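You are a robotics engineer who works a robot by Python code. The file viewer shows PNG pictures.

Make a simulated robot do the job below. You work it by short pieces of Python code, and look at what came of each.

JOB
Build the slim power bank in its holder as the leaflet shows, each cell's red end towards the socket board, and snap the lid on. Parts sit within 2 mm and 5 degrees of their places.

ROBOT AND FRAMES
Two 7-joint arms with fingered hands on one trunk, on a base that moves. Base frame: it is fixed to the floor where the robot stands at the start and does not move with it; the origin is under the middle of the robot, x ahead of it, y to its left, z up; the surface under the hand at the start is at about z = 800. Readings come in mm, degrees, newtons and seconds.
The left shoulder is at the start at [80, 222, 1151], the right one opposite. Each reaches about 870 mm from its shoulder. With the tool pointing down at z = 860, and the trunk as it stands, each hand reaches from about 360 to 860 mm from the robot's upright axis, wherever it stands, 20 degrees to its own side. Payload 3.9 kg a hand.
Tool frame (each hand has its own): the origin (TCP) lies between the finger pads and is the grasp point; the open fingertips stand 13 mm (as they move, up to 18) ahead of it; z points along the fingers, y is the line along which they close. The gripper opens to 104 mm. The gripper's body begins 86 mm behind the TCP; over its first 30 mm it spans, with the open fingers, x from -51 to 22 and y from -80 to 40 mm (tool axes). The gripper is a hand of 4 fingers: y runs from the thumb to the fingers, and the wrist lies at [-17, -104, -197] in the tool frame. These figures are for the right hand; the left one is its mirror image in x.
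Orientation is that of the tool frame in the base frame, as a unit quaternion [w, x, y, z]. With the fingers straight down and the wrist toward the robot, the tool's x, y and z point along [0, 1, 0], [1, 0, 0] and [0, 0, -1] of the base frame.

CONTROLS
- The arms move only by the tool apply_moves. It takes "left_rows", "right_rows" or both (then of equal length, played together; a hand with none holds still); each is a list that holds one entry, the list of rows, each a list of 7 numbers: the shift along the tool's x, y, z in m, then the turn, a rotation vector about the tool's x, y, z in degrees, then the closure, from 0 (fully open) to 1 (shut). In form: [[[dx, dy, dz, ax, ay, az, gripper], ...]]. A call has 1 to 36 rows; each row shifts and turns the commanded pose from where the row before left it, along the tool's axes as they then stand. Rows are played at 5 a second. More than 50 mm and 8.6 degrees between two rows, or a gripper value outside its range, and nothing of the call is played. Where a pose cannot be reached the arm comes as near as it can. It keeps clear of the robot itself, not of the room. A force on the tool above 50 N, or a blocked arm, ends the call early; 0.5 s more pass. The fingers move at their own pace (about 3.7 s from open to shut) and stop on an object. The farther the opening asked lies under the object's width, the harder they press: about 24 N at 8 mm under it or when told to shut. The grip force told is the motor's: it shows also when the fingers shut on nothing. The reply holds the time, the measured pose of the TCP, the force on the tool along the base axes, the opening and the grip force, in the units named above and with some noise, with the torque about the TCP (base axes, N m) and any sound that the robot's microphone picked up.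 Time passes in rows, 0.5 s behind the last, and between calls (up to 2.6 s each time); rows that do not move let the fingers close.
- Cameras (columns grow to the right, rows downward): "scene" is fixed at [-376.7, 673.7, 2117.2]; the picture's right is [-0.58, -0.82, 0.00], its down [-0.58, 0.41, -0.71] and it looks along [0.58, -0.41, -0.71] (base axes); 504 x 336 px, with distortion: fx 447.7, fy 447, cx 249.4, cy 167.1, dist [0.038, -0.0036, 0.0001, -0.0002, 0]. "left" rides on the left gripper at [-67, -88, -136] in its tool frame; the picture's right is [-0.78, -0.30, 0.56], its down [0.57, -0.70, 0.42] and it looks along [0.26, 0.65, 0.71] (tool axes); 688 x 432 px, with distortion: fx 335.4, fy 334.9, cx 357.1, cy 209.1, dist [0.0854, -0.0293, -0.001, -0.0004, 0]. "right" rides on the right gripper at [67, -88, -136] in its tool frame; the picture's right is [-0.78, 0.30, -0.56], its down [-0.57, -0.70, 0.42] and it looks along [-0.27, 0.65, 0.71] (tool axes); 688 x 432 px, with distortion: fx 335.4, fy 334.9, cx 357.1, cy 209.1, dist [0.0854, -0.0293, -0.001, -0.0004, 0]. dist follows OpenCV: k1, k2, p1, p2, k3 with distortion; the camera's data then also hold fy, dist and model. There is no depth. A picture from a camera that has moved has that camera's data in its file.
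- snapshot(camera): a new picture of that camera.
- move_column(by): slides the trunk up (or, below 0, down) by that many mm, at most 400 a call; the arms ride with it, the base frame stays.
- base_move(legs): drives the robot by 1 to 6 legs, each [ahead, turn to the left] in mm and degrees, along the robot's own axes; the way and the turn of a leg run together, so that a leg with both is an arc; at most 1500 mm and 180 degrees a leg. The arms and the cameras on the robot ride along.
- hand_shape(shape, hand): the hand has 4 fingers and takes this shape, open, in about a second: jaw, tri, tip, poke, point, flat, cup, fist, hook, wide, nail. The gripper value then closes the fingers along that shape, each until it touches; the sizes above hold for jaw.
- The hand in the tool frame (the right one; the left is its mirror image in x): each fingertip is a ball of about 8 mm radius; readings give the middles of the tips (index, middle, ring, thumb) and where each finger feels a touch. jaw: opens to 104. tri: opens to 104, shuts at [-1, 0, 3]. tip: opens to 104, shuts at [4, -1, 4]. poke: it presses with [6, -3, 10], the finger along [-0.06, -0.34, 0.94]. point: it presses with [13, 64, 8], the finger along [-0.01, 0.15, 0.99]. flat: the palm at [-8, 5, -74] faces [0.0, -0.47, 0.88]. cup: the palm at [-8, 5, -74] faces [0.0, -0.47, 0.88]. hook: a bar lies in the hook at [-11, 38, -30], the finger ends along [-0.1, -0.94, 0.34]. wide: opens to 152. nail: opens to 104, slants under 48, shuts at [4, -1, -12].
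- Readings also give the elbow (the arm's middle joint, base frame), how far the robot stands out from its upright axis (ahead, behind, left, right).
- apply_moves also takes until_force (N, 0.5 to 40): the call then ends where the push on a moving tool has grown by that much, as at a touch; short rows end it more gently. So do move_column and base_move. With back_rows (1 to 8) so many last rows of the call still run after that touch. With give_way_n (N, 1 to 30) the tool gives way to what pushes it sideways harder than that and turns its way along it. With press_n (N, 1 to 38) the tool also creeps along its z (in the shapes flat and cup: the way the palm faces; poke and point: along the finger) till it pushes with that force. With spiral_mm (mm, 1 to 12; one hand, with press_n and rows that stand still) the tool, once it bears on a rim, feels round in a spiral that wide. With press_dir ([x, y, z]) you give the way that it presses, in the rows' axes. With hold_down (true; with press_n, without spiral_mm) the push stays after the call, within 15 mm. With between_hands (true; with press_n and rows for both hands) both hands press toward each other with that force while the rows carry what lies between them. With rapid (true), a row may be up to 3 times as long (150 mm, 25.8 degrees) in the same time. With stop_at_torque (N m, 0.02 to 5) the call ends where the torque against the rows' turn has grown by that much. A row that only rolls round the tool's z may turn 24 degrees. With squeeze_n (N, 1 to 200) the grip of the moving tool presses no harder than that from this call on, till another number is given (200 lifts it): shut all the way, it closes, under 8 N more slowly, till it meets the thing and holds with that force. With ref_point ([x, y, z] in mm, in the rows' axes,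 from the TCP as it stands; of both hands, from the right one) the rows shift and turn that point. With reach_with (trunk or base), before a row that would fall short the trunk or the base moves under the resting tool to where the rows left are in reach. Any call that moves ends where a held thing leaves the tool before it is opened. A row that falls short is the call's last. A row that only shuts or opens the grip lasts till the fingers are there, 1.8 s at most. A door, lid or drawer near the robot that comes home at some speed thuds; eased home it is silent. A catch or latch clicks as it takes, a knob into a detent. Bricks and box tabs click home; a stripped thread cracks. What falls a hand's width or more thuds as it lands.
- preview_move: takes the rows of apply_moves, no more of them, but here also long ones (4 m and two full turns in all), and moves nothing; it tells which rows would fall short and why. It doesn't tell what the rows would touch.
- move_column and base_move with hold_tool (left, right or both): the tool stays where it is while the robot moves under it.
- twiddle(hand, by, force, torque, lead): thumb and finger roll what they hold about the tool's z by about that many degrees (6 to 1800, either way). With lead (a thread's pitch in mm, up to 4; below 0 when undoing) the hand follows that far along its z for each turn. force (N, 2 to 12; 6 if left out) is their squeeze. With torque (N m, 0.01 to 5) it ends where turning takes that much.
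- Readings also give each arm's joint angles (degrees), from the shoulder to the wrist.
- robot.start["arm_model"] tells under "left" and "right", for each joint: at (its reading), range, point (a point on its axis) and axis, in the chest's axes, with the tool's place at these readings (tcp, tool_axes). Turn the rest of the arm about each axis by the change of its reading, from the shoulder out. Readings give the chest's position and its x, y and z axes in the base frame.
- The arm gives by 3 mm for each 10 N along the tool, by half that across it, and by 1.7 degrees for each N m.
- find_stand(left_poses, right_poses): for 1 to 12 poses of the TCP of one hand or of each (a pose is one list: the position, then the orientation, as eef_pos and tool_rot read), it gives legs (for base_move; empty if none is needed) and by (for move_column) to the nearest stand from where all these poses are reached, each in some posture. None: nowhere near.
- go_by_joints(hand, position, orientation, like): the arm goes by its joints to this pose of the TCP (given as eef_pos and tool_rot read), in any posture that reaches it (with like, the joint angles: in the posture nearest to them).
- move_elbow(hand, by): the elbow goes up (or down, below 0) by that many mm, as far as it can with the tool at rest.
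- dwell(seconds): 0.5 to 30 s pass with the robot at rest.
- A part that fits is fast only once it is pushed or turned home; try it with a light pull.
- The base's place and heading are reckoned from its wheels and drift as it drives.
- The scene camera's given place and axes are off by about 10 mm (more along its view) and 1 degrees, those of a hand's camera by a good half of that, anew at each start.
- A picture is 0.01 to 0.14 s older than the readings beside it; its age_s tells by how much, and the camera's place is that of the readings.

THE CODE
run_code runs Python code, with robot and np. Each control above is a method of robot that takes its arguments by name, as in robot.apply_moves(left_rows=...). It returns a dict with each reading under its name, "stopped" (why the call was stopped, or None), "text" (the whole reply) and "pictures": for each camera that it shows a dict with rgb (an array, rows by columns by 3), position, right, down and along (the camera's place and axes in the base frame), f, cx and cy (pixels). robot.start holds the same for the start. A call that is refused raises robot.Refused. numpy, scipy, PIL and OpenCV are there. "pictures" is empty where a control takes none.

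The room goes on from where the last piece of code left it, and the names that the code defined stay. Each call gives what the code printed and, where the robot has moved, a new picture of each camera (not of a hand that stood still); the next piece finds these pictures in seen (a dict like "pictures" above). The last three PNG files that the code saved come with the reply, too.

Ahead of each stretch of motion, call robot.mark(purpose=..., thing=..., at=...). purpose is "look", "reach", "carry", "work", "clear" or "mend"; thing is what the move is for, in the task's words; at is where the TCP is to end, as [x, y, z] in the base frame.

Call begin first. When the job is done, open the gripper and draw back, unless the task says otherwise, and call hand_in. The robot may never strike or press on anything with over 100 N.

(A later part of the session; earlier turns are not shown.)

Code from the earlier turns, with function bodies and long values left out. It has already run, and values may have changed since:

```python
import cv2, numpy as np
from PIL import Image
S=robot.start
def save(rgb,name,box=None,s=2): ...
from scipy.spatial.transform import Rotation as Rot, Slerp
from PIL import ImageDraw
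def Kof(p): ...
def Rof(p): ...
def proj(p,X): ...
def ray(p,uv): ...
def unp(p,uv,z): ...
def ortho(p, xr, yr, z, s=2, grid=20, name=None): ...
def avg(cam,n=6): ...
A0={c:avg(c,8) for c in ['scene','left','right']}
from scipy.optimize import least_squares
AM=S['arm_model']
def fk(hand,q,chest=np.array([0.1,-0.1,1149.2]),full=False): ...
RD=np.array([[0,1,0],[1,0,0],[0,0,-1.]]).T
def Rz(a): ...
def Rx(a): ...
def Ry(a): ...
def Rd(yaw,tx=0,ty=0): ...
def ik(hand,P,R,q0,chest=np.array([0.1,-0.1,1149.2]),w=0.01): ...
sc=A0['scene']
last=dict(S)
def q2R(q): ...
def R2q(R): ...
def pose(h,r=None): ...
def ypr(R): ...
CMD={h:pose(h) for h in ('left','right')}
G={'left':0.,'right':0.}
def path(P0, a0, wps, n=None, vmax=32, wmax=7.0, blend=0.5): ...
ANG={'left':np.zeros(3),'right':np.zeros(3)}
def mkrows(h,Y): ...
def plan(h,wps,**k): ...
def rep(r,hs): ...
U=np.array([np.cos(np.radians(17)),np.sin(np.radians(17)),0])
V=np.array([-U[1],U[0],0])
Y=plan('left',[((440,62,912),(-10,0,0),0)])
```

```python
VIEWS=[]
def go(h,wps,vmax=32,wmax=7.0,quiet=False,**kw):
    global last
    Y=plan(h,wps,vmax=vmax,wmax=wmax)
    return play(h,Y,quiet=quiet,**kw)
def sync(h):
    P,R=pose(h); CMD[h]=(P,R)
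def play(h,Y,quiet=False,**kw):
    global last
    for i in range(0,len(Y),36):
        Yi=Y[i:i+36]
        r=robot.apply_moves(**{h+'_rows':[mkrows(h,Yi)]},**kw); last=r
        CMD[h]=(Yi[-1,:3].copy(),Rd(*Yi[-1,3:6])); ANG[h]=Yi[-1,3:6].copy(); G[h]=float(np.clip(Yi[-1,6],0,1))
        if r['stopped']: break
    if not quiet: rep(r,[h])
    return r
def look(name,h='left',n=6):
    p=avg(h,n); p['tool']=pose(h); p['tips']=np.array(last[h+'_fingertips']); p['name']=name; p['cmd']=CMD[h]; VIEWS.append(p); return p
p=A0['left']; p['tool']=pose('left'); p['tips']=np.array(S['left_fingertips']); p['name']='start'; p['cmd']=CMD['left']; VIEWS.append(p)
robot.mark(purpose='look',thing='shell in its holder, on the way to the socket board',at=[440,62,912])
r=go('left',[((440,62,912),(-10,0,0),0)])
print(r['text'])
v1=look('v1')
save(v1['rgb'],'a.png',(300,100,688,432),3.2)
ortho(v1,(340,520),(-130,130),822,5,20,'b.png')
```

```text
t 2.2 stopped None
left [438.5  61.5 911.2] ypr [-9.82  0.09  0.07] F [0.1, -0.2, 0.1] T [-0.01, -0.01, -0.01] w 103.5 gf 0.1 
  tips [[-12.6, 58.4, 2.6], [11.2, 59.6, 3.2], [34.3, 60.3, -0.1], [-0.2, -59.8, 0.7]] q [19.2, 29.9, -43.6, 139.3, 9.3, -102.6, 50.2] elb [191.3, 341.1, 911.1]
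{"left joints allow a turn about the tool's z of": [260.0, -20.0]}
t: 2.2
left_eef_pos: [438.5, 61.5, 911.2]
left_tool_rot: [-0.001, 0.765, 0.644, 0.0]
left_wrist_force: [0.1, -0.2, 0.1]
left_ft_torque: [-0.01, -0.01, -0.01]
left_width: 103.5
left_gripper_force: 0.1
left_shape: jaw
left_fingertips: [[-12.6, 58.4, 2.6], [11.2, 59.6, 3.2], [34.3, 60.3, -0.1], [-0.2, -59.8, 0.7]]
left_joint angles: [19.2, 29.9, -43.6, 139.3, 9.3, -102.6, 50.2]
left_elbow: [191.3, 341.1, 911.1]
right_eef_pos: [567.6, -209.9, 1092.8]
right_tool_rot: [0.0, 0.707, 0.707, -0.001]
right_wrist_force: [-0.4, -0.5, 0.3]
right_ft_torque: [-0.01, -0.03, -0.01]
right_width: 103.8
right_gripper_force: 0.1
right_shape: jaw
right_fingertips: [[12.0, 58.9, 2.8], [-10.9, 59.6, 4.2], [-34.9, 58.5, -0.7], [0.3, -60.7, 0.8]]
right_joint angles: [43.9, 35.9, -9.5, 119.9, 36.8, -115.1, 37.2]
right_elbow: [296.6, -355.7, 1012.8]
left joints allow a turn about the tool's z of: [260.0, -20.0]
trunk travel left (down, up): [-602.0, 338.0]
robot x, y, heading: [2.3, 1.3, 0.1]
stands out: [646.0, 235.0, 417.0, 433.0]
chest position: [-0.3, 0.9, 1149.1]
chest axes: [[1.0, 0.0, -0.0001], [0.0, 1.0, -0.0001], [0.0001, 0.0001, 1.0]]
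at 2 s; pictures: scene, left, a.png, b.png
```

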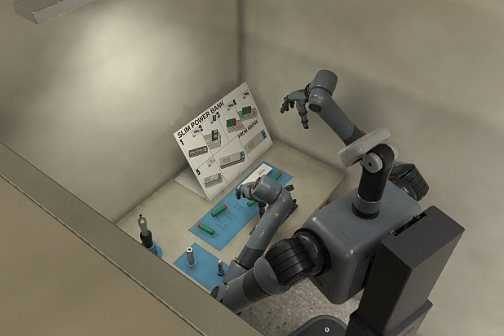

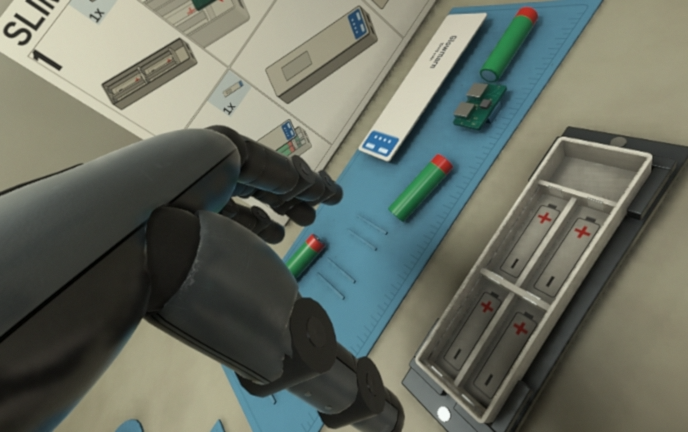

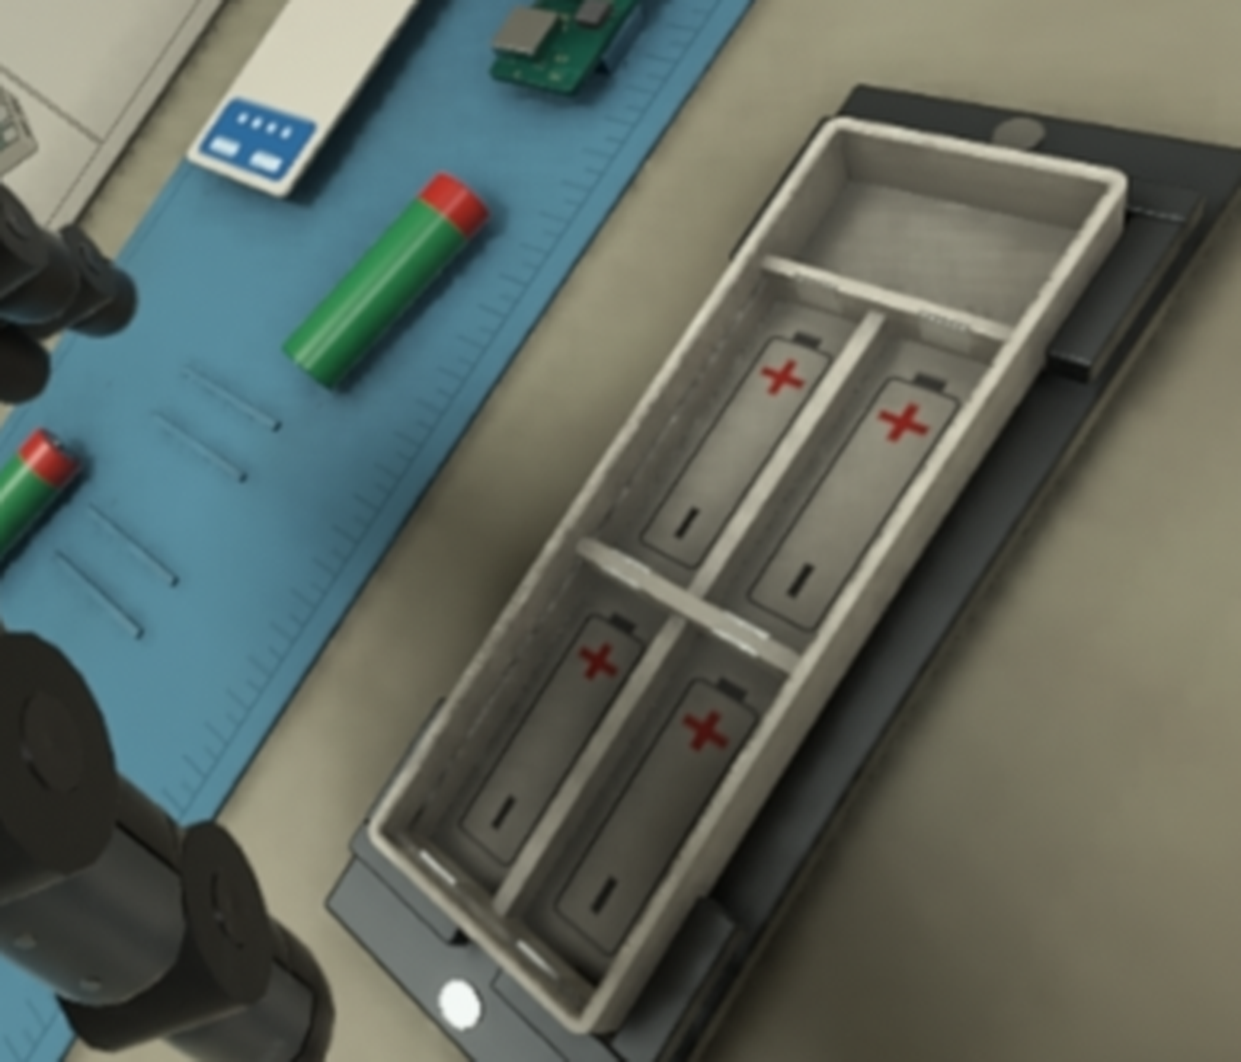

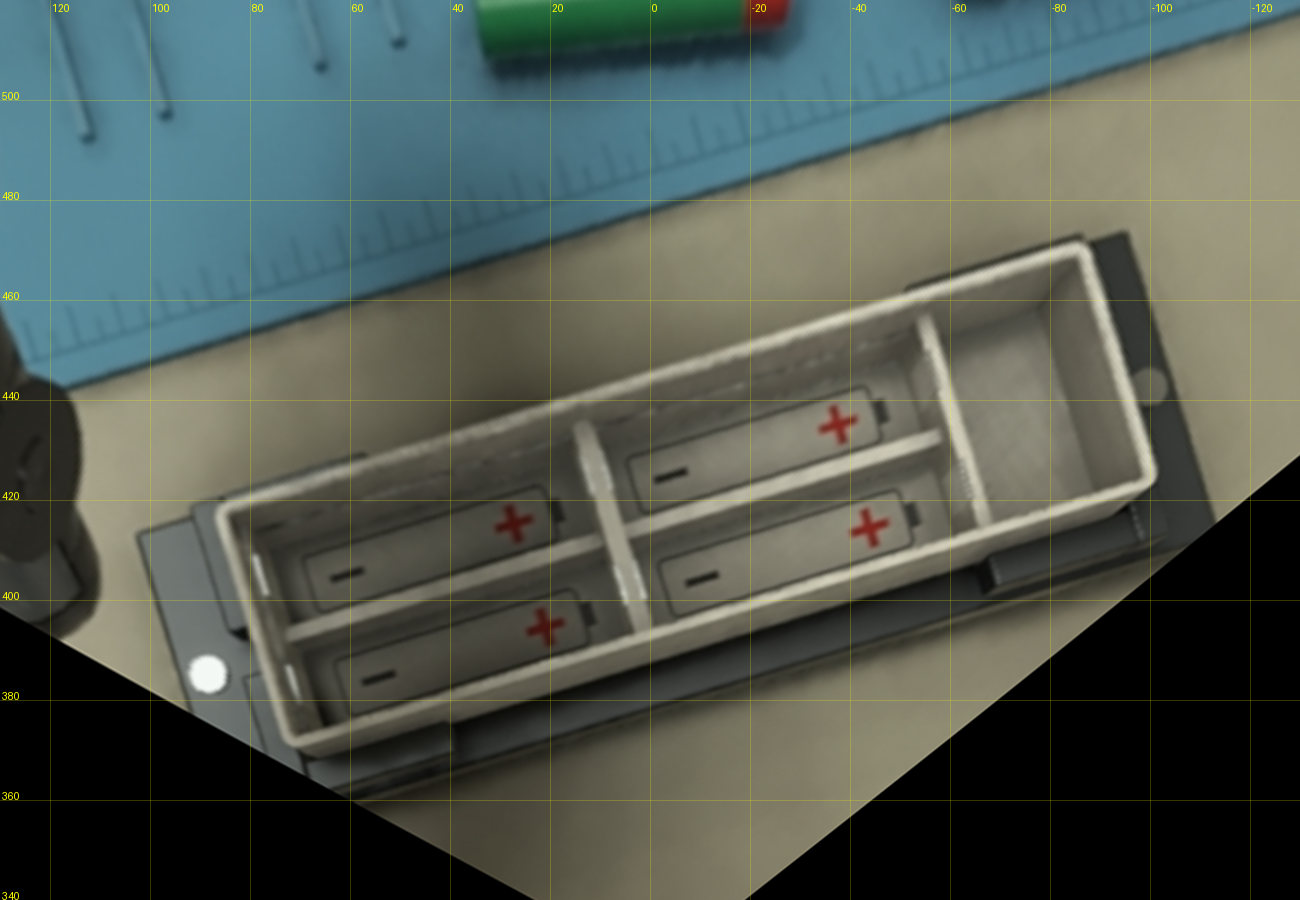

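```python
def zoom(p,box,s,name,pts=None,lines=None,gain=1.0,grid=True):
    x0,y0,x1,y1=box
    M=np.array([[s,0,-x0*s],[0,s,-y0*s]],float)
    im=cv2.warpAffine(np.clip(p['rgb']*float(gain),0,255).astype(np.uint8),M,(int((x1-x0)*s),int((y1-y0)*s)),flags=cv2.INTER_CUBIC)
    im=Image.fromarray(im); d=ImageDraw.Draw(im,'RGBA')
    if grid:
        for x in range((x0+9)//10*10,x1,10): d.line([((x-x0)*s,0),((x-x0)*s,8)],fill=(255,255,0,255)); d.text(((x-x0)*s+2,8),str(x),fill=(255,255,0,255))
        for y in range((y0+9)//10*10,y1,10): d.line([(0,(y-y0)*s),(8,(y-y0)*s)],fill=(255,255,0,255)); d.text((10,(y-y0)*s-5),str(y),fill=(255,255,0,255))
    if pts is not None:
        for u,v in pts:
            u=(u-x0)*s; v=(v-y0)*s; d.line([(u-5,v),(u+5,v)],fill=(255,0,255,255)); d.line([(u,v-5),(u,v+5)],fill=(255,0,255,255))
    cols=[(255,0,255,200),(0,255,255,200),(255,255,0,200),(255,128,0,200)]
    for i,L in enumerate(lines or []):
        c=cols[0]
        if isinstance(L,tuple): L,ci=L; c=cols[ci]
        d.line([((u-x0)*s,(v-y0)*s) for u,v in L],fill=c)
    if name: im.save(name)
    return im
sc1=avg('scene',10)
zoom(sc1,(170,80,280,205),9,'a.png')
zoom(v1,(420,0,560,140),8,'b.png',gain=1.3)
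zoom(v1,(520,115,688,240),7,'c.png',gain=1.2)
```

```text
at 2 s; pictures: a.png, b.png, c.png
```

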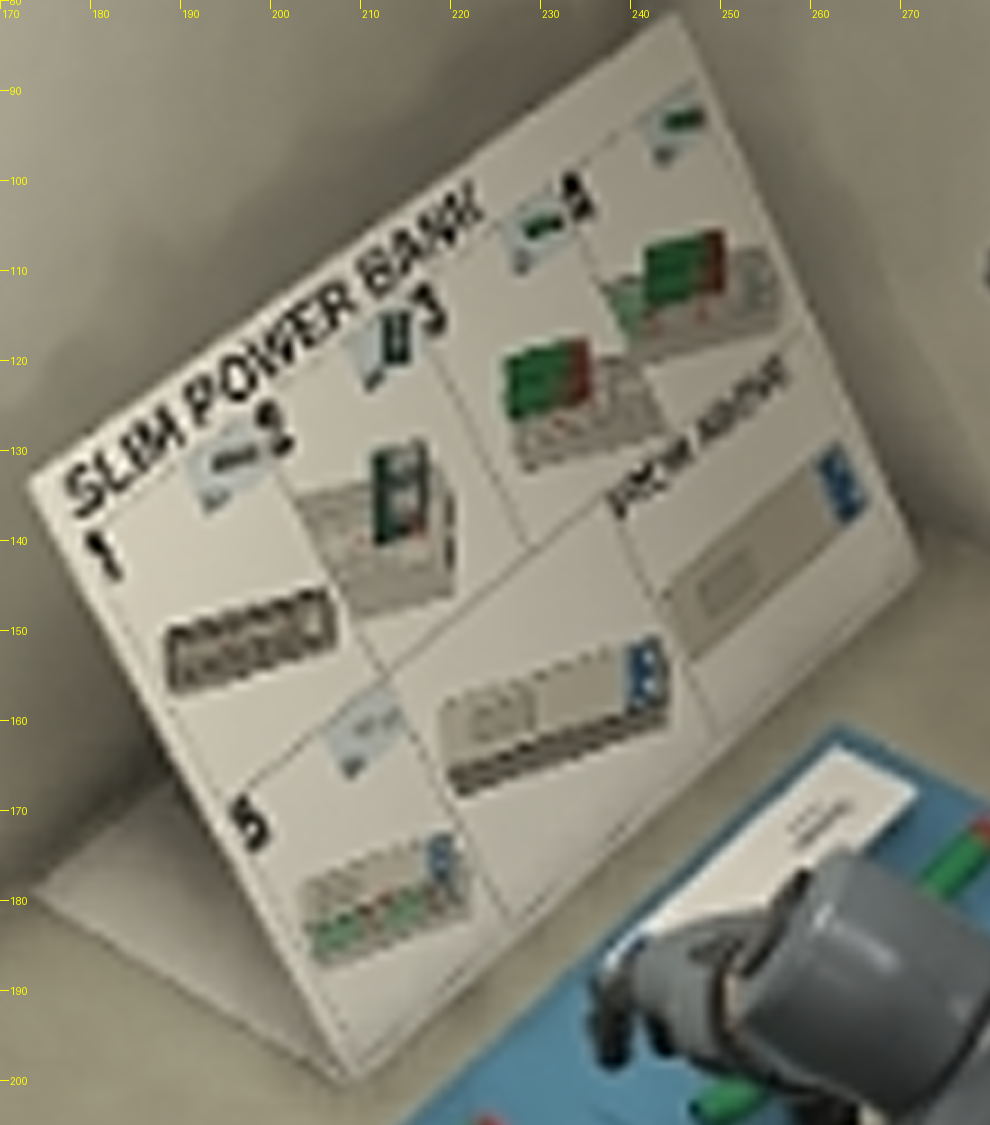

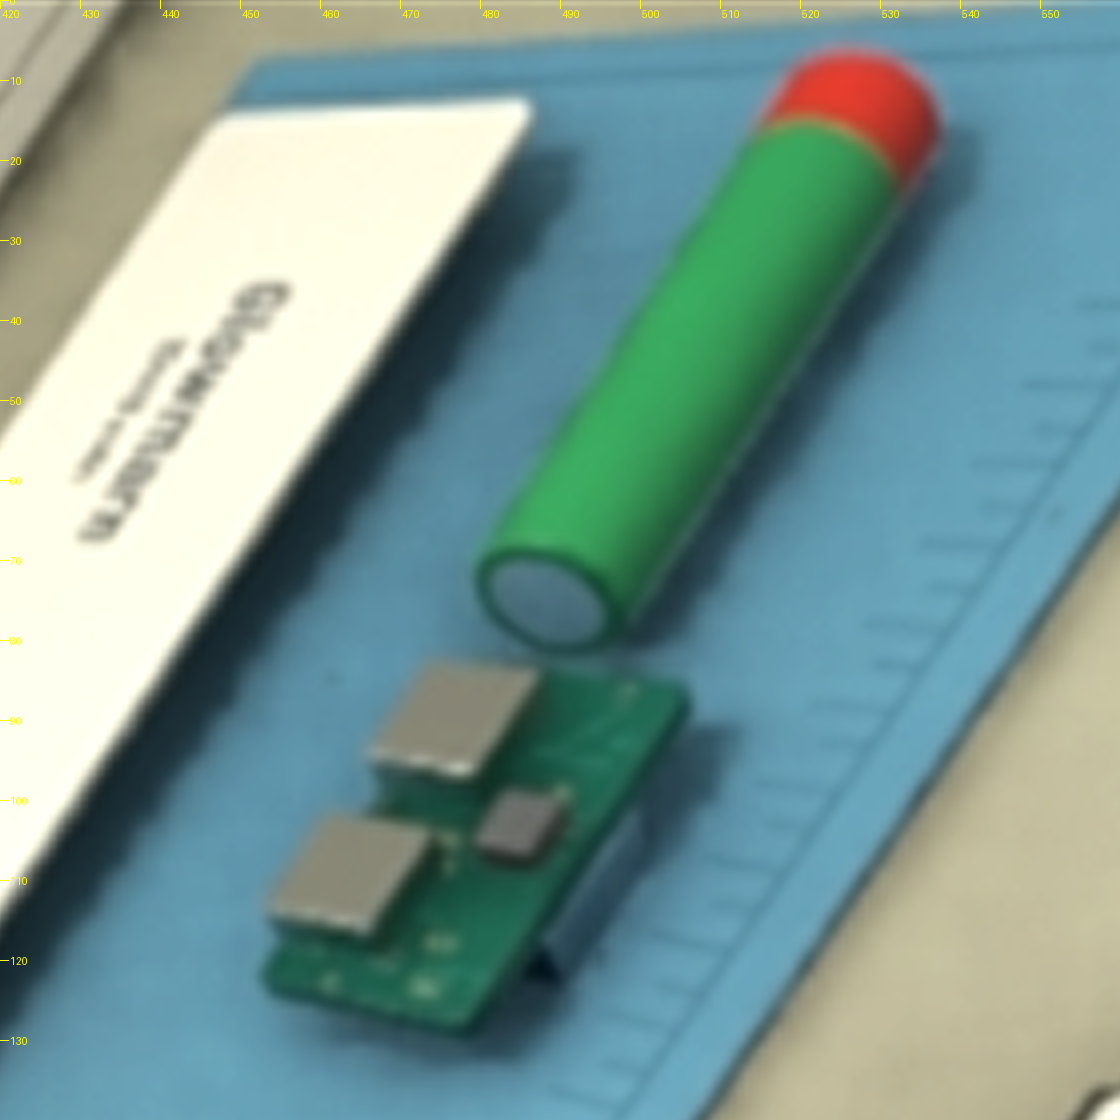

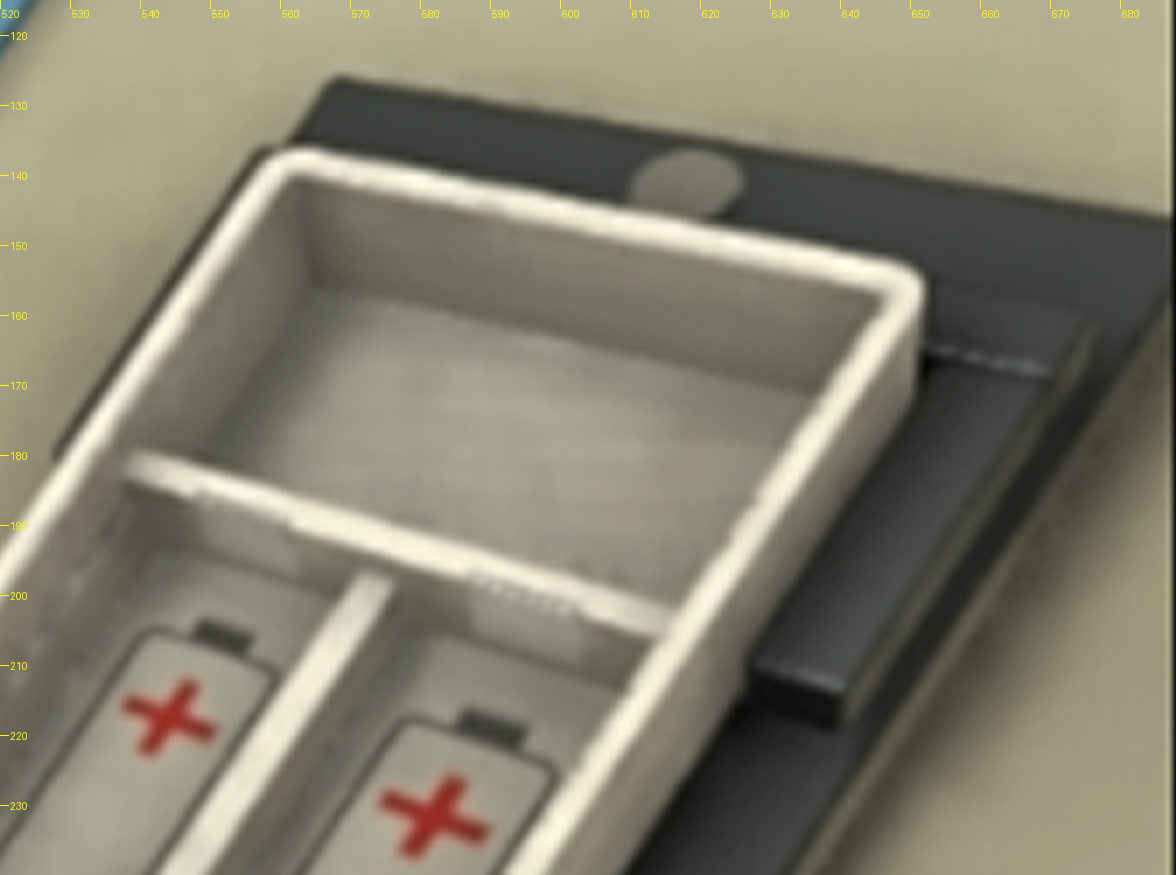

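```python
def tri(obs):
    A=np.zeros((3,3)); b=np.zeros(3)
    for p,uv in obs:
        d=ray(p,[uv])[0]; M=np.eye(3)-np.outer(d,d); A+=M; b+=M@p['position']
    X=np.linalg.solve(A,b); return X,[ (proj(p,X)[0]-uv).round(1) for p,uv in obs]
v0=VIEWS[0]
zoom(v0,(480,110,688,370),5,'a.png',gain=1.2)
zoom(v1,(290,110,470,310),6,'b.png',gain=1.2)
zoom(v1,(395,240,595,432),6,'c.png',gain=1.4)
def depth(p,top,bot,z):
    X=unp(p,[top],z)[0]; zs=np.arange(0,40,.1); e=np.linalg.norm(proj(p,X-np.outer(zs,[0,0,1]))-bot,axis=1); return X.round(1),zs[e.argmin()],e.min()
print(depth(v1,(562.5,140.5),(564.8,155.2),824))
```

```text
(array([466.8, -84.3, 824. ]), np.float64(18.2), np.float64(1.077238165072798))
at 2 s; pictures: a.png, b.png, c.png
```

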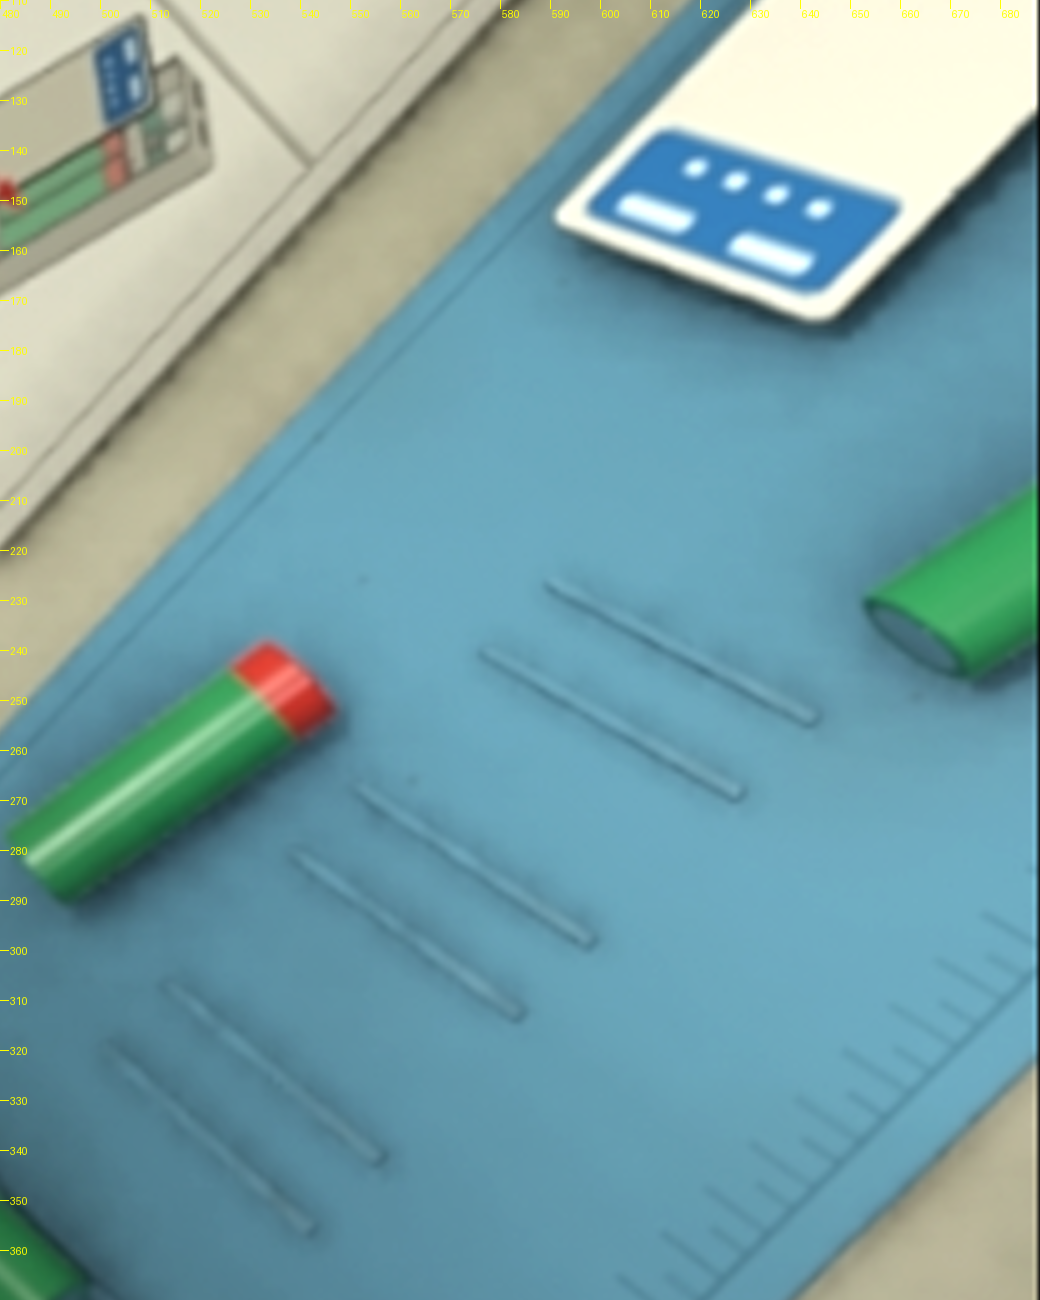

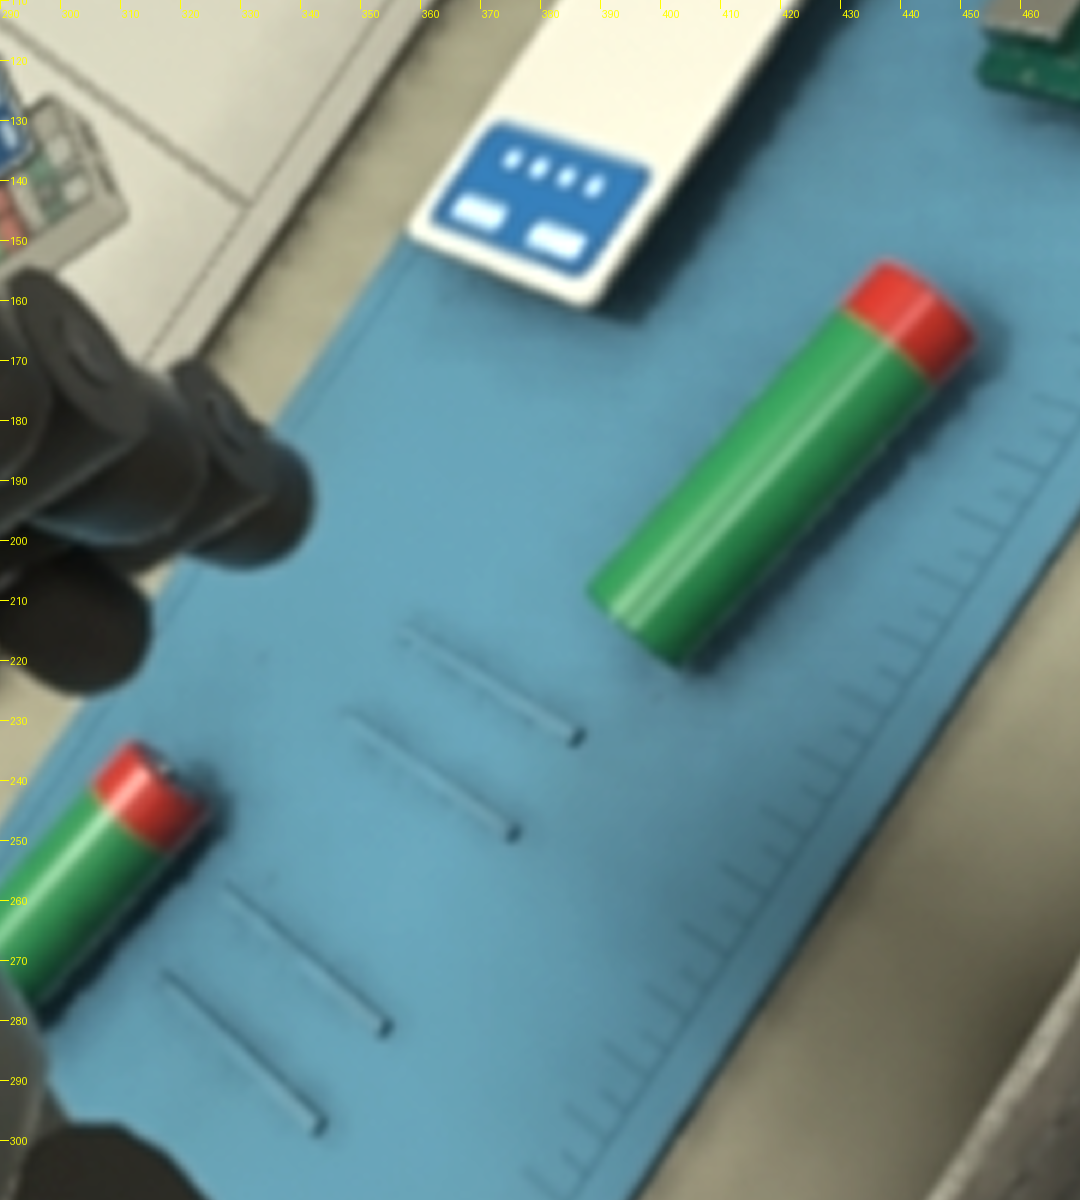

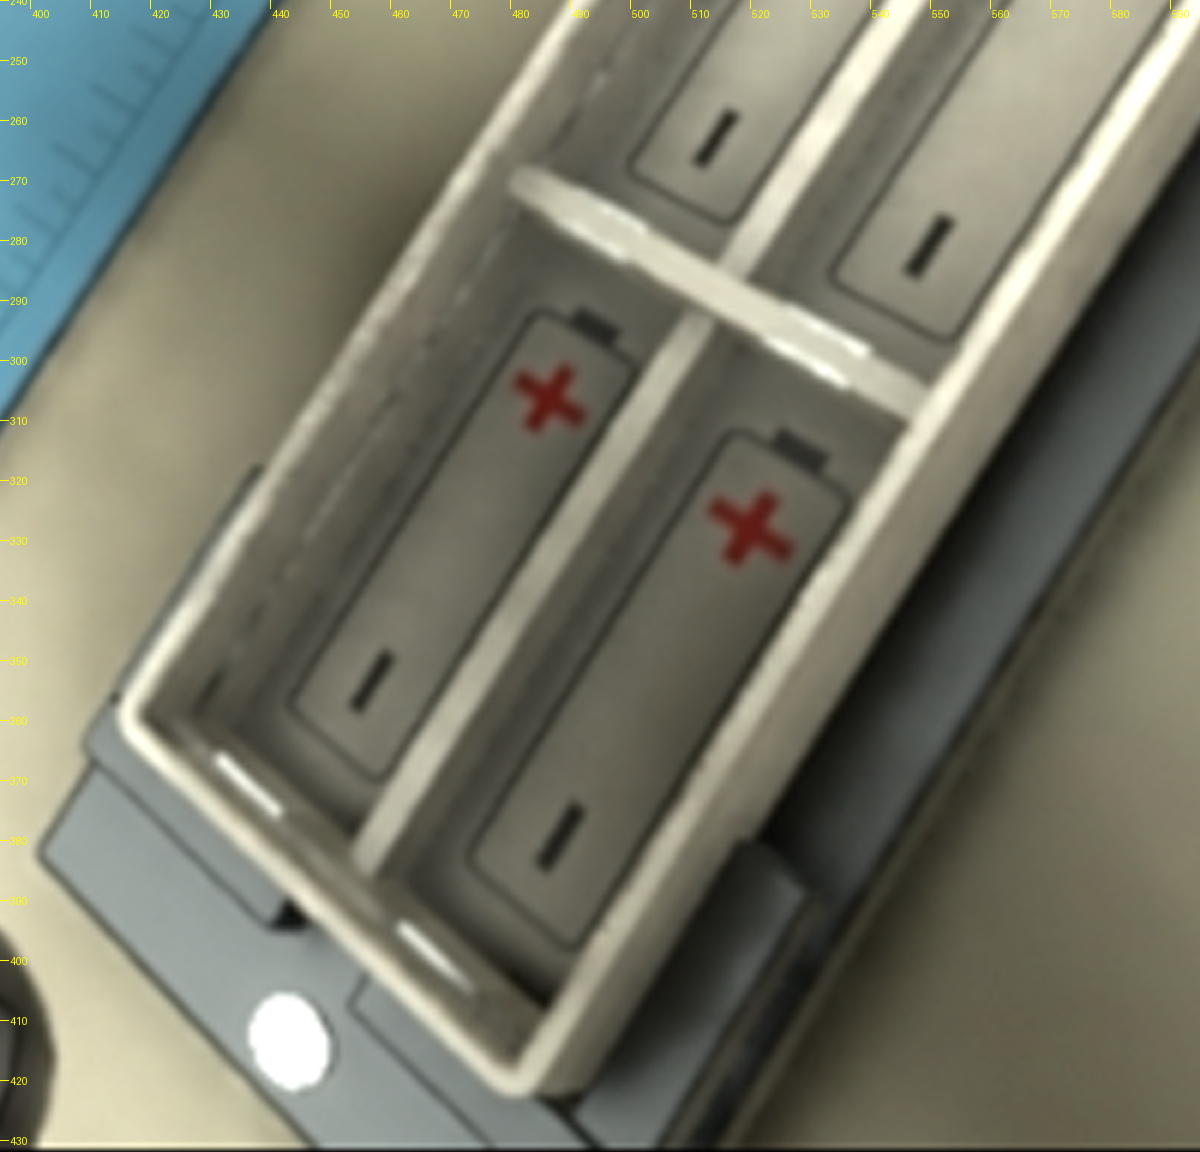

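```python
M={'dot1':[(619.2,143.5),(375.5,136.5)],'dot2':[(627.2,146.2),(379.8,138)],'dot3':[(635.4,148.9),(384.4,139.5)],'dot4':[(643.8,151.7),(389,141)],
'bar1':[(611.2,152.6),(369.9,145.3)],'bar2':[(634.2,160.7),(382.7,150.2)],'speck':[(552.5,225.9),(333.7,219.5)],'speck2':[(562.4,266),(334.8,256.5)],
'rail1':[(643,253.6),(385.6,232.4)],'rail2':[(628.2,268.6),(375,248.2)],'rail3':[(598.6,298),(353.8,280.6)],'rail4':[(584,312.8),(342.8,297.2)],'leaf':[(542.4,143),(331.6,144.2)]}
for k,(a,b) in M.items():
    X,e=tri([(v0,a),(v1,b)]); print(k,X.round(1),e)
def uvw(X): X=np.atleast_2d(X); return np.c_[X@U,X@V,X[:,2]].round(1)
for z in (822,826):
    print(z,'outer',uvw(unp(v1,[(559,135.3),(654.5,153.5),(481.5,425),(413,360.5)],z)))
    print('inner',uvw(unp(v1,[(561.7,140),(646,156.6),(479.8,418),(418.2,359)],z)))
print('divider ends, from wall plane')
def onu(p,uv,u):
    d=ray(p,uv); t=(u-p['position']@U)/(d@U); return p['position']+d*t[:,None]
ui=(unp(v1,[(561.7,140),(418.2,359)],824)@U)
print(ui)
print(uvw(onu(v1,[(540,179),(537.5,182.5),(564.8,155.2),(549,177),(541.5,193.5),(482,267.5),(479.3,272),(486,281),(434,362)],ui.mean())))
for z in (806,809,812):
    print(z,'board',uvw(unp(v1,[(452.5,122),(479.3,127.5),(506,85.8)],z)))
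zoom(A0['right'],(35,275,135,345),12,'a.png',gain=1.1)
```

```text
dot1 [610.7  -1.6 823.2] [array([-0.2,  0.5]), array([ 0. , -0.5])]
dot2 [604.   -3.5 823.4] [array([-0.2,  0.5]), array([ 0. , -0.5])]
dot3 [597.6  -5.6 823.3] [array([-0.3,  0.5]), array([ 0.1, -0.5])]
dot4 [591.1  -7.5 823.3] [array([-0.2,  0.5]), array([ 0.1, -0.5])]
bar1 [607.    8.6 823.3] [array([-0.2,  0.5]), array([ 0. , -0.5])]
bar2 [588.5   2.9 823. ] [array([-0.3,  0.7]), array([ 0.1, -0.6])]
speck [579.6  87.4 810. ] [array([-0.1,  0.4]), array([ 0. , -0.4])]
speck2 [541.4 105.4 811.2] [array([-0.1,  0.7]), array([ 0.1, -0.7])]
rail1 [519.9  51.8 812.4] [array([-0.1,  0.4]), array([ 0. , -0.4])]
rail2 [514.9  68.  812.7] [array([-0.1,  0.3]), array([ 0. , -0.3])]
rail3 [505.2 100.5 812. ] [array([-0. ,  0.4]), array([ 0. , -0.4])]
rail4 [500.2 117.  812. ] [array([-0. ,  0.3]), array([ 0. , -0.3])]
leaf [661.8  39.  818.7] [array([-0.2,  0.4]), array([ 0. , -0.4])]
822 outer [[ 426.6 -221.5  822. ]
 [ 375.  -221.5  822. ]
 [ 375.2  -38.7  822. ]
 [ 426.1  -38.4  822. ]]
inner [[ 423.3 -218.5  822. ]
 [ 377.6 -218.6  822. ]
 [ 377.5  -40.9  822. ]
 [ 423.7  -41.5  822. ]]
826 outer [[ 424.8 -219.2  826. ]
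 [ 374.2 -219.2  826. ]
 [ 374.3  -39.6  826. ]
 [ 424.4  -39.3  826. ]]
inner [[ 421.6 -216.2  826. ]
 [ 376.7 -216.3  826. ]
 [ 376.6  -41.7  826. ]
 [ 422.   -42.3  826. ]]
divider ends, from wall plane
[422.4171144  422.87041976]
[[ 422.6 -189.3  817.4]
 [ 422.6 -186.3  817.6]
 [ 422.6 -217.2  804.9]
 [ 422.6 -197.4  806.6]
 [ 422.6 -186.   801.3]
 [ 422.6 -116.2  816.9]
 [ 422.6 -112.6  816.6]
 [ 422.6 -111.1  798.5]
 [ 422.6  -42.8  799.8]]
806 board [[ 524.  -223.4  806. ]
 [ 495.7 -223.8  806. ]
 [ 497.  -267.4  806. ]]
809 board [[ 521.6 -221.7  809. ]
 [ 493.6 -222.1  809. ]
 [ 494.9 -265.2  809. ]]
812 board [[ 519.1 -220.1  812. ]
 [ 491.5 -220.4  812. ]
 [ 492.8 -263.   812. ]]
at 2 s; pictures: a.png
```

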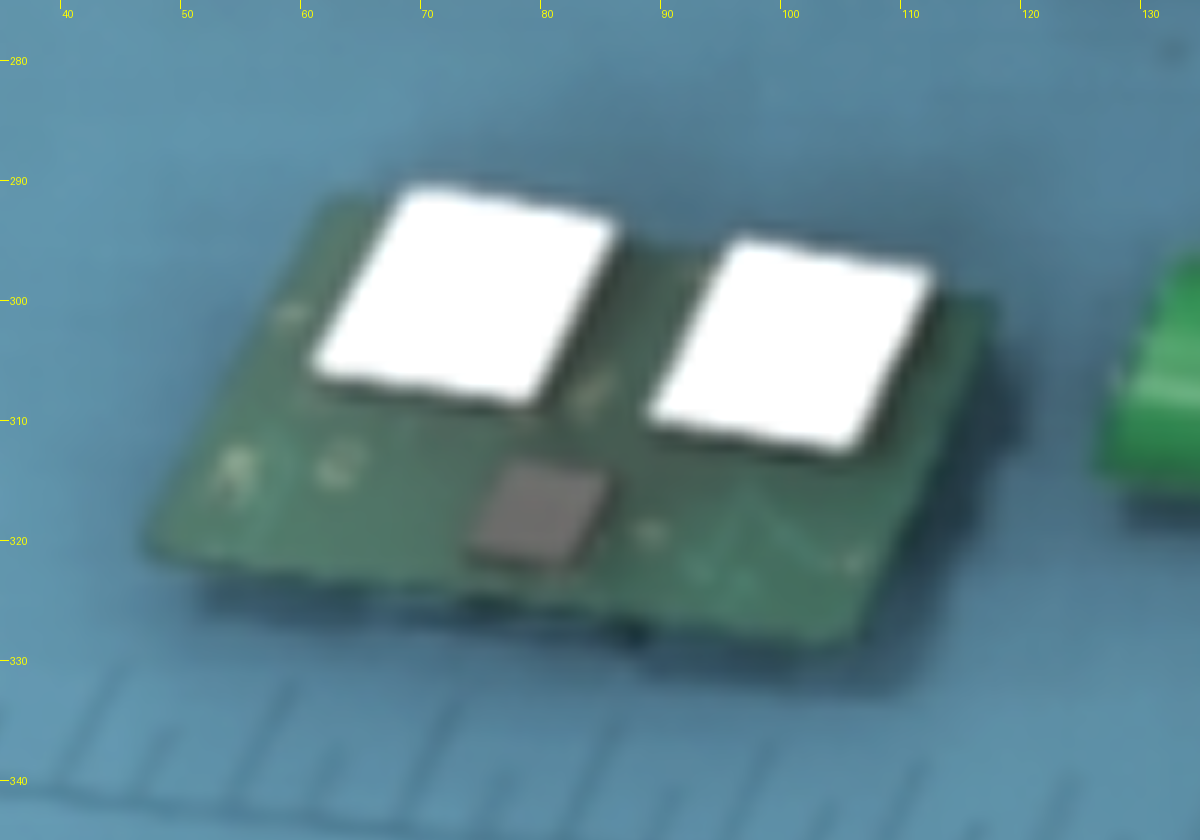

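```python
def W(u,v,z): return u*U+v*V+np.array([0,0,z])
robot.mark(purpose='reach',thing='socket board',at=[547,-81,820])
last=robot.hand_shape(shape='tri',hand='left'); rep(last,['left'])
v1b=look('v1b')
r=go('left',[(W(499.5,-237,862),(17,0,0),0.58)])
v2=look('v2')
zoom(v2,(280,150,520,400),5,'a.png',gain=1.3,pts=proj(v2,v2['tool'][0]+v2['tips']@v2['tool'][1].T))
zoom(v1b,(200,130,440,432),4,'b.png',gain=1.6,pts=proj(v1b,v1b['tool'][0]+v1b['tips']@v1b['tool'][1].T))
for p in VIEWS:
    P,R=p['tool']; print(p['name'],(R.T@(p['position']-P)).round(2),(Rof(p)@R).round(3).ravel())
```

```text
t 3.1 stopped None
left [438.6  61.5 911.6] ypr [-9.82  0.09  0.07] F [0.8, -0.1, -0.7] T [0.02, 0.01, 0.0] w 103.6 gf 0.0 
  tips [[-12.6, 58.4, 2.6], [11.2, 59.6, 3.2], [30.1, -7.3, -48.6], [-0.2, -59.8, 0.7]] q [19.2, 29.9, -43.4, 139.4, 9.5, -102.6, 50.2] elb [188.6, 342.4, 908.9]
t 6.0 stopped None
left [546.7 -81.4 860.3] ypr [16.83 -0.41  0.02] F [-1.0, 0.2, 0.2] T [0.02, -0.01, -0.01] w 41.7 gf 0.1 
  tips [[-9.5, 28.1, 4.4], [11.0, 29.3, 3.4], [29.8, -7.5, -55.1], [-0.1, -28.0, 2.5]] q [49.3, 10.6, -61.5, 94.2, 11.0, -102.8, 87.9] elb [307.7, 215.7, 972.0]
{"left joints allow a turn about the tool's z of": [180.0, -50.0]}
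start [ -68.8   -90.78 -134.24] [-0.776 -0.295  0.558  0.573 -0.699  0.427  0.264  0.651  0.711]
v1 [ -66.87  -89.18 -136.65] [-0.775 -0.296  0.558  0.573 -0.702  0.424  0.266  0.648  0.714]
v1b [ -66.58  -89.23 -136.75] [-0.776 -0.297  0.557  0.573 -0.701  0.425  0.264  0.648  0.714]
v2 [ -67.18  -88.63 -135.77] [-0.774 -0.3    0.558  0.575 -0.7    0.423  0.264  0.648  0.714]
at 6 s; pictures: scene, left, a.png, b.png
```

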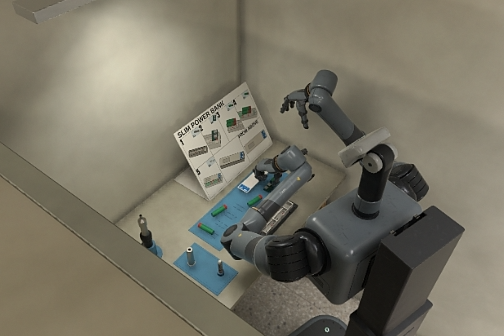

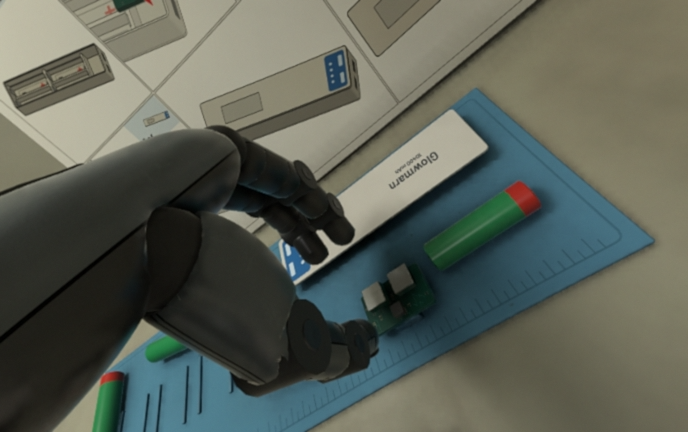

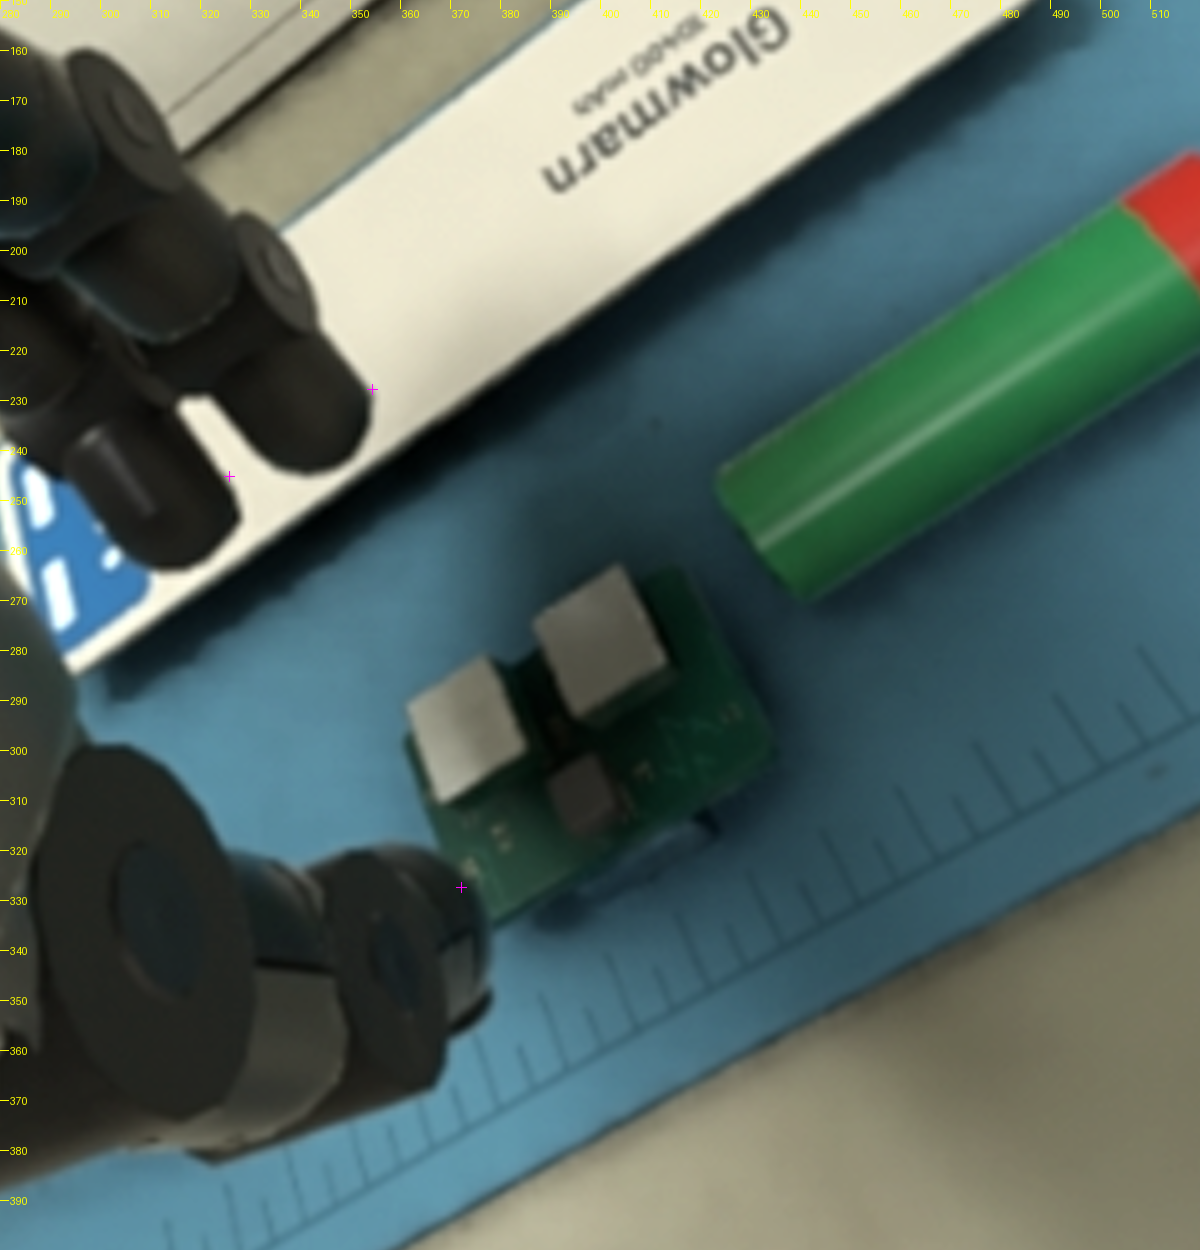

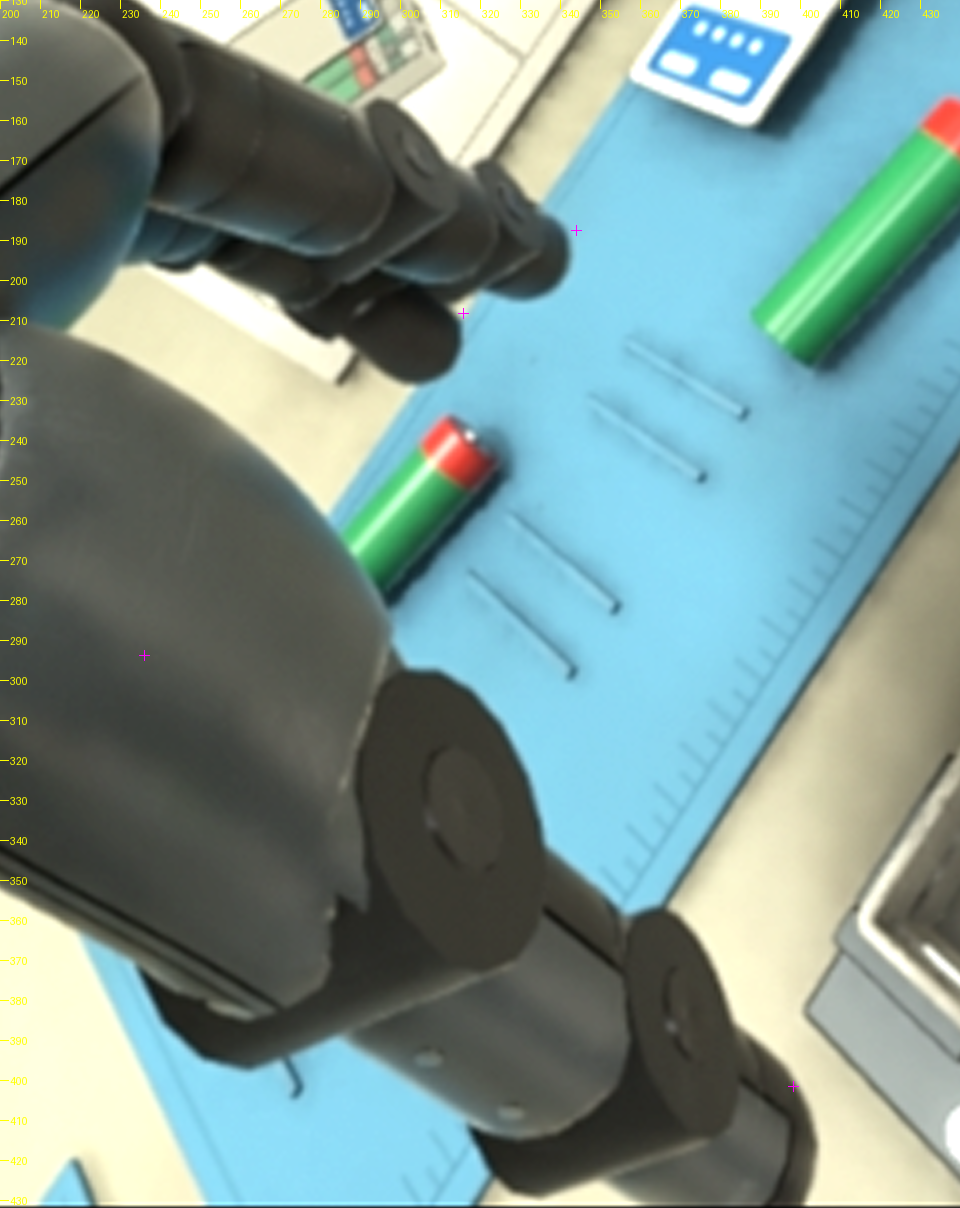

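```python
zoom(v2,(420,70,688,300),4.5,'a.png',gain=1.4)
zoom(v2,(270,180,450,370),6.5,'b.png',gain=2.2)
zoom(v2,(90,330,290,432),6,'c.png',gain=1.3)
```

```text
at 6 s; pictures: a.png, b.png, c.png
```

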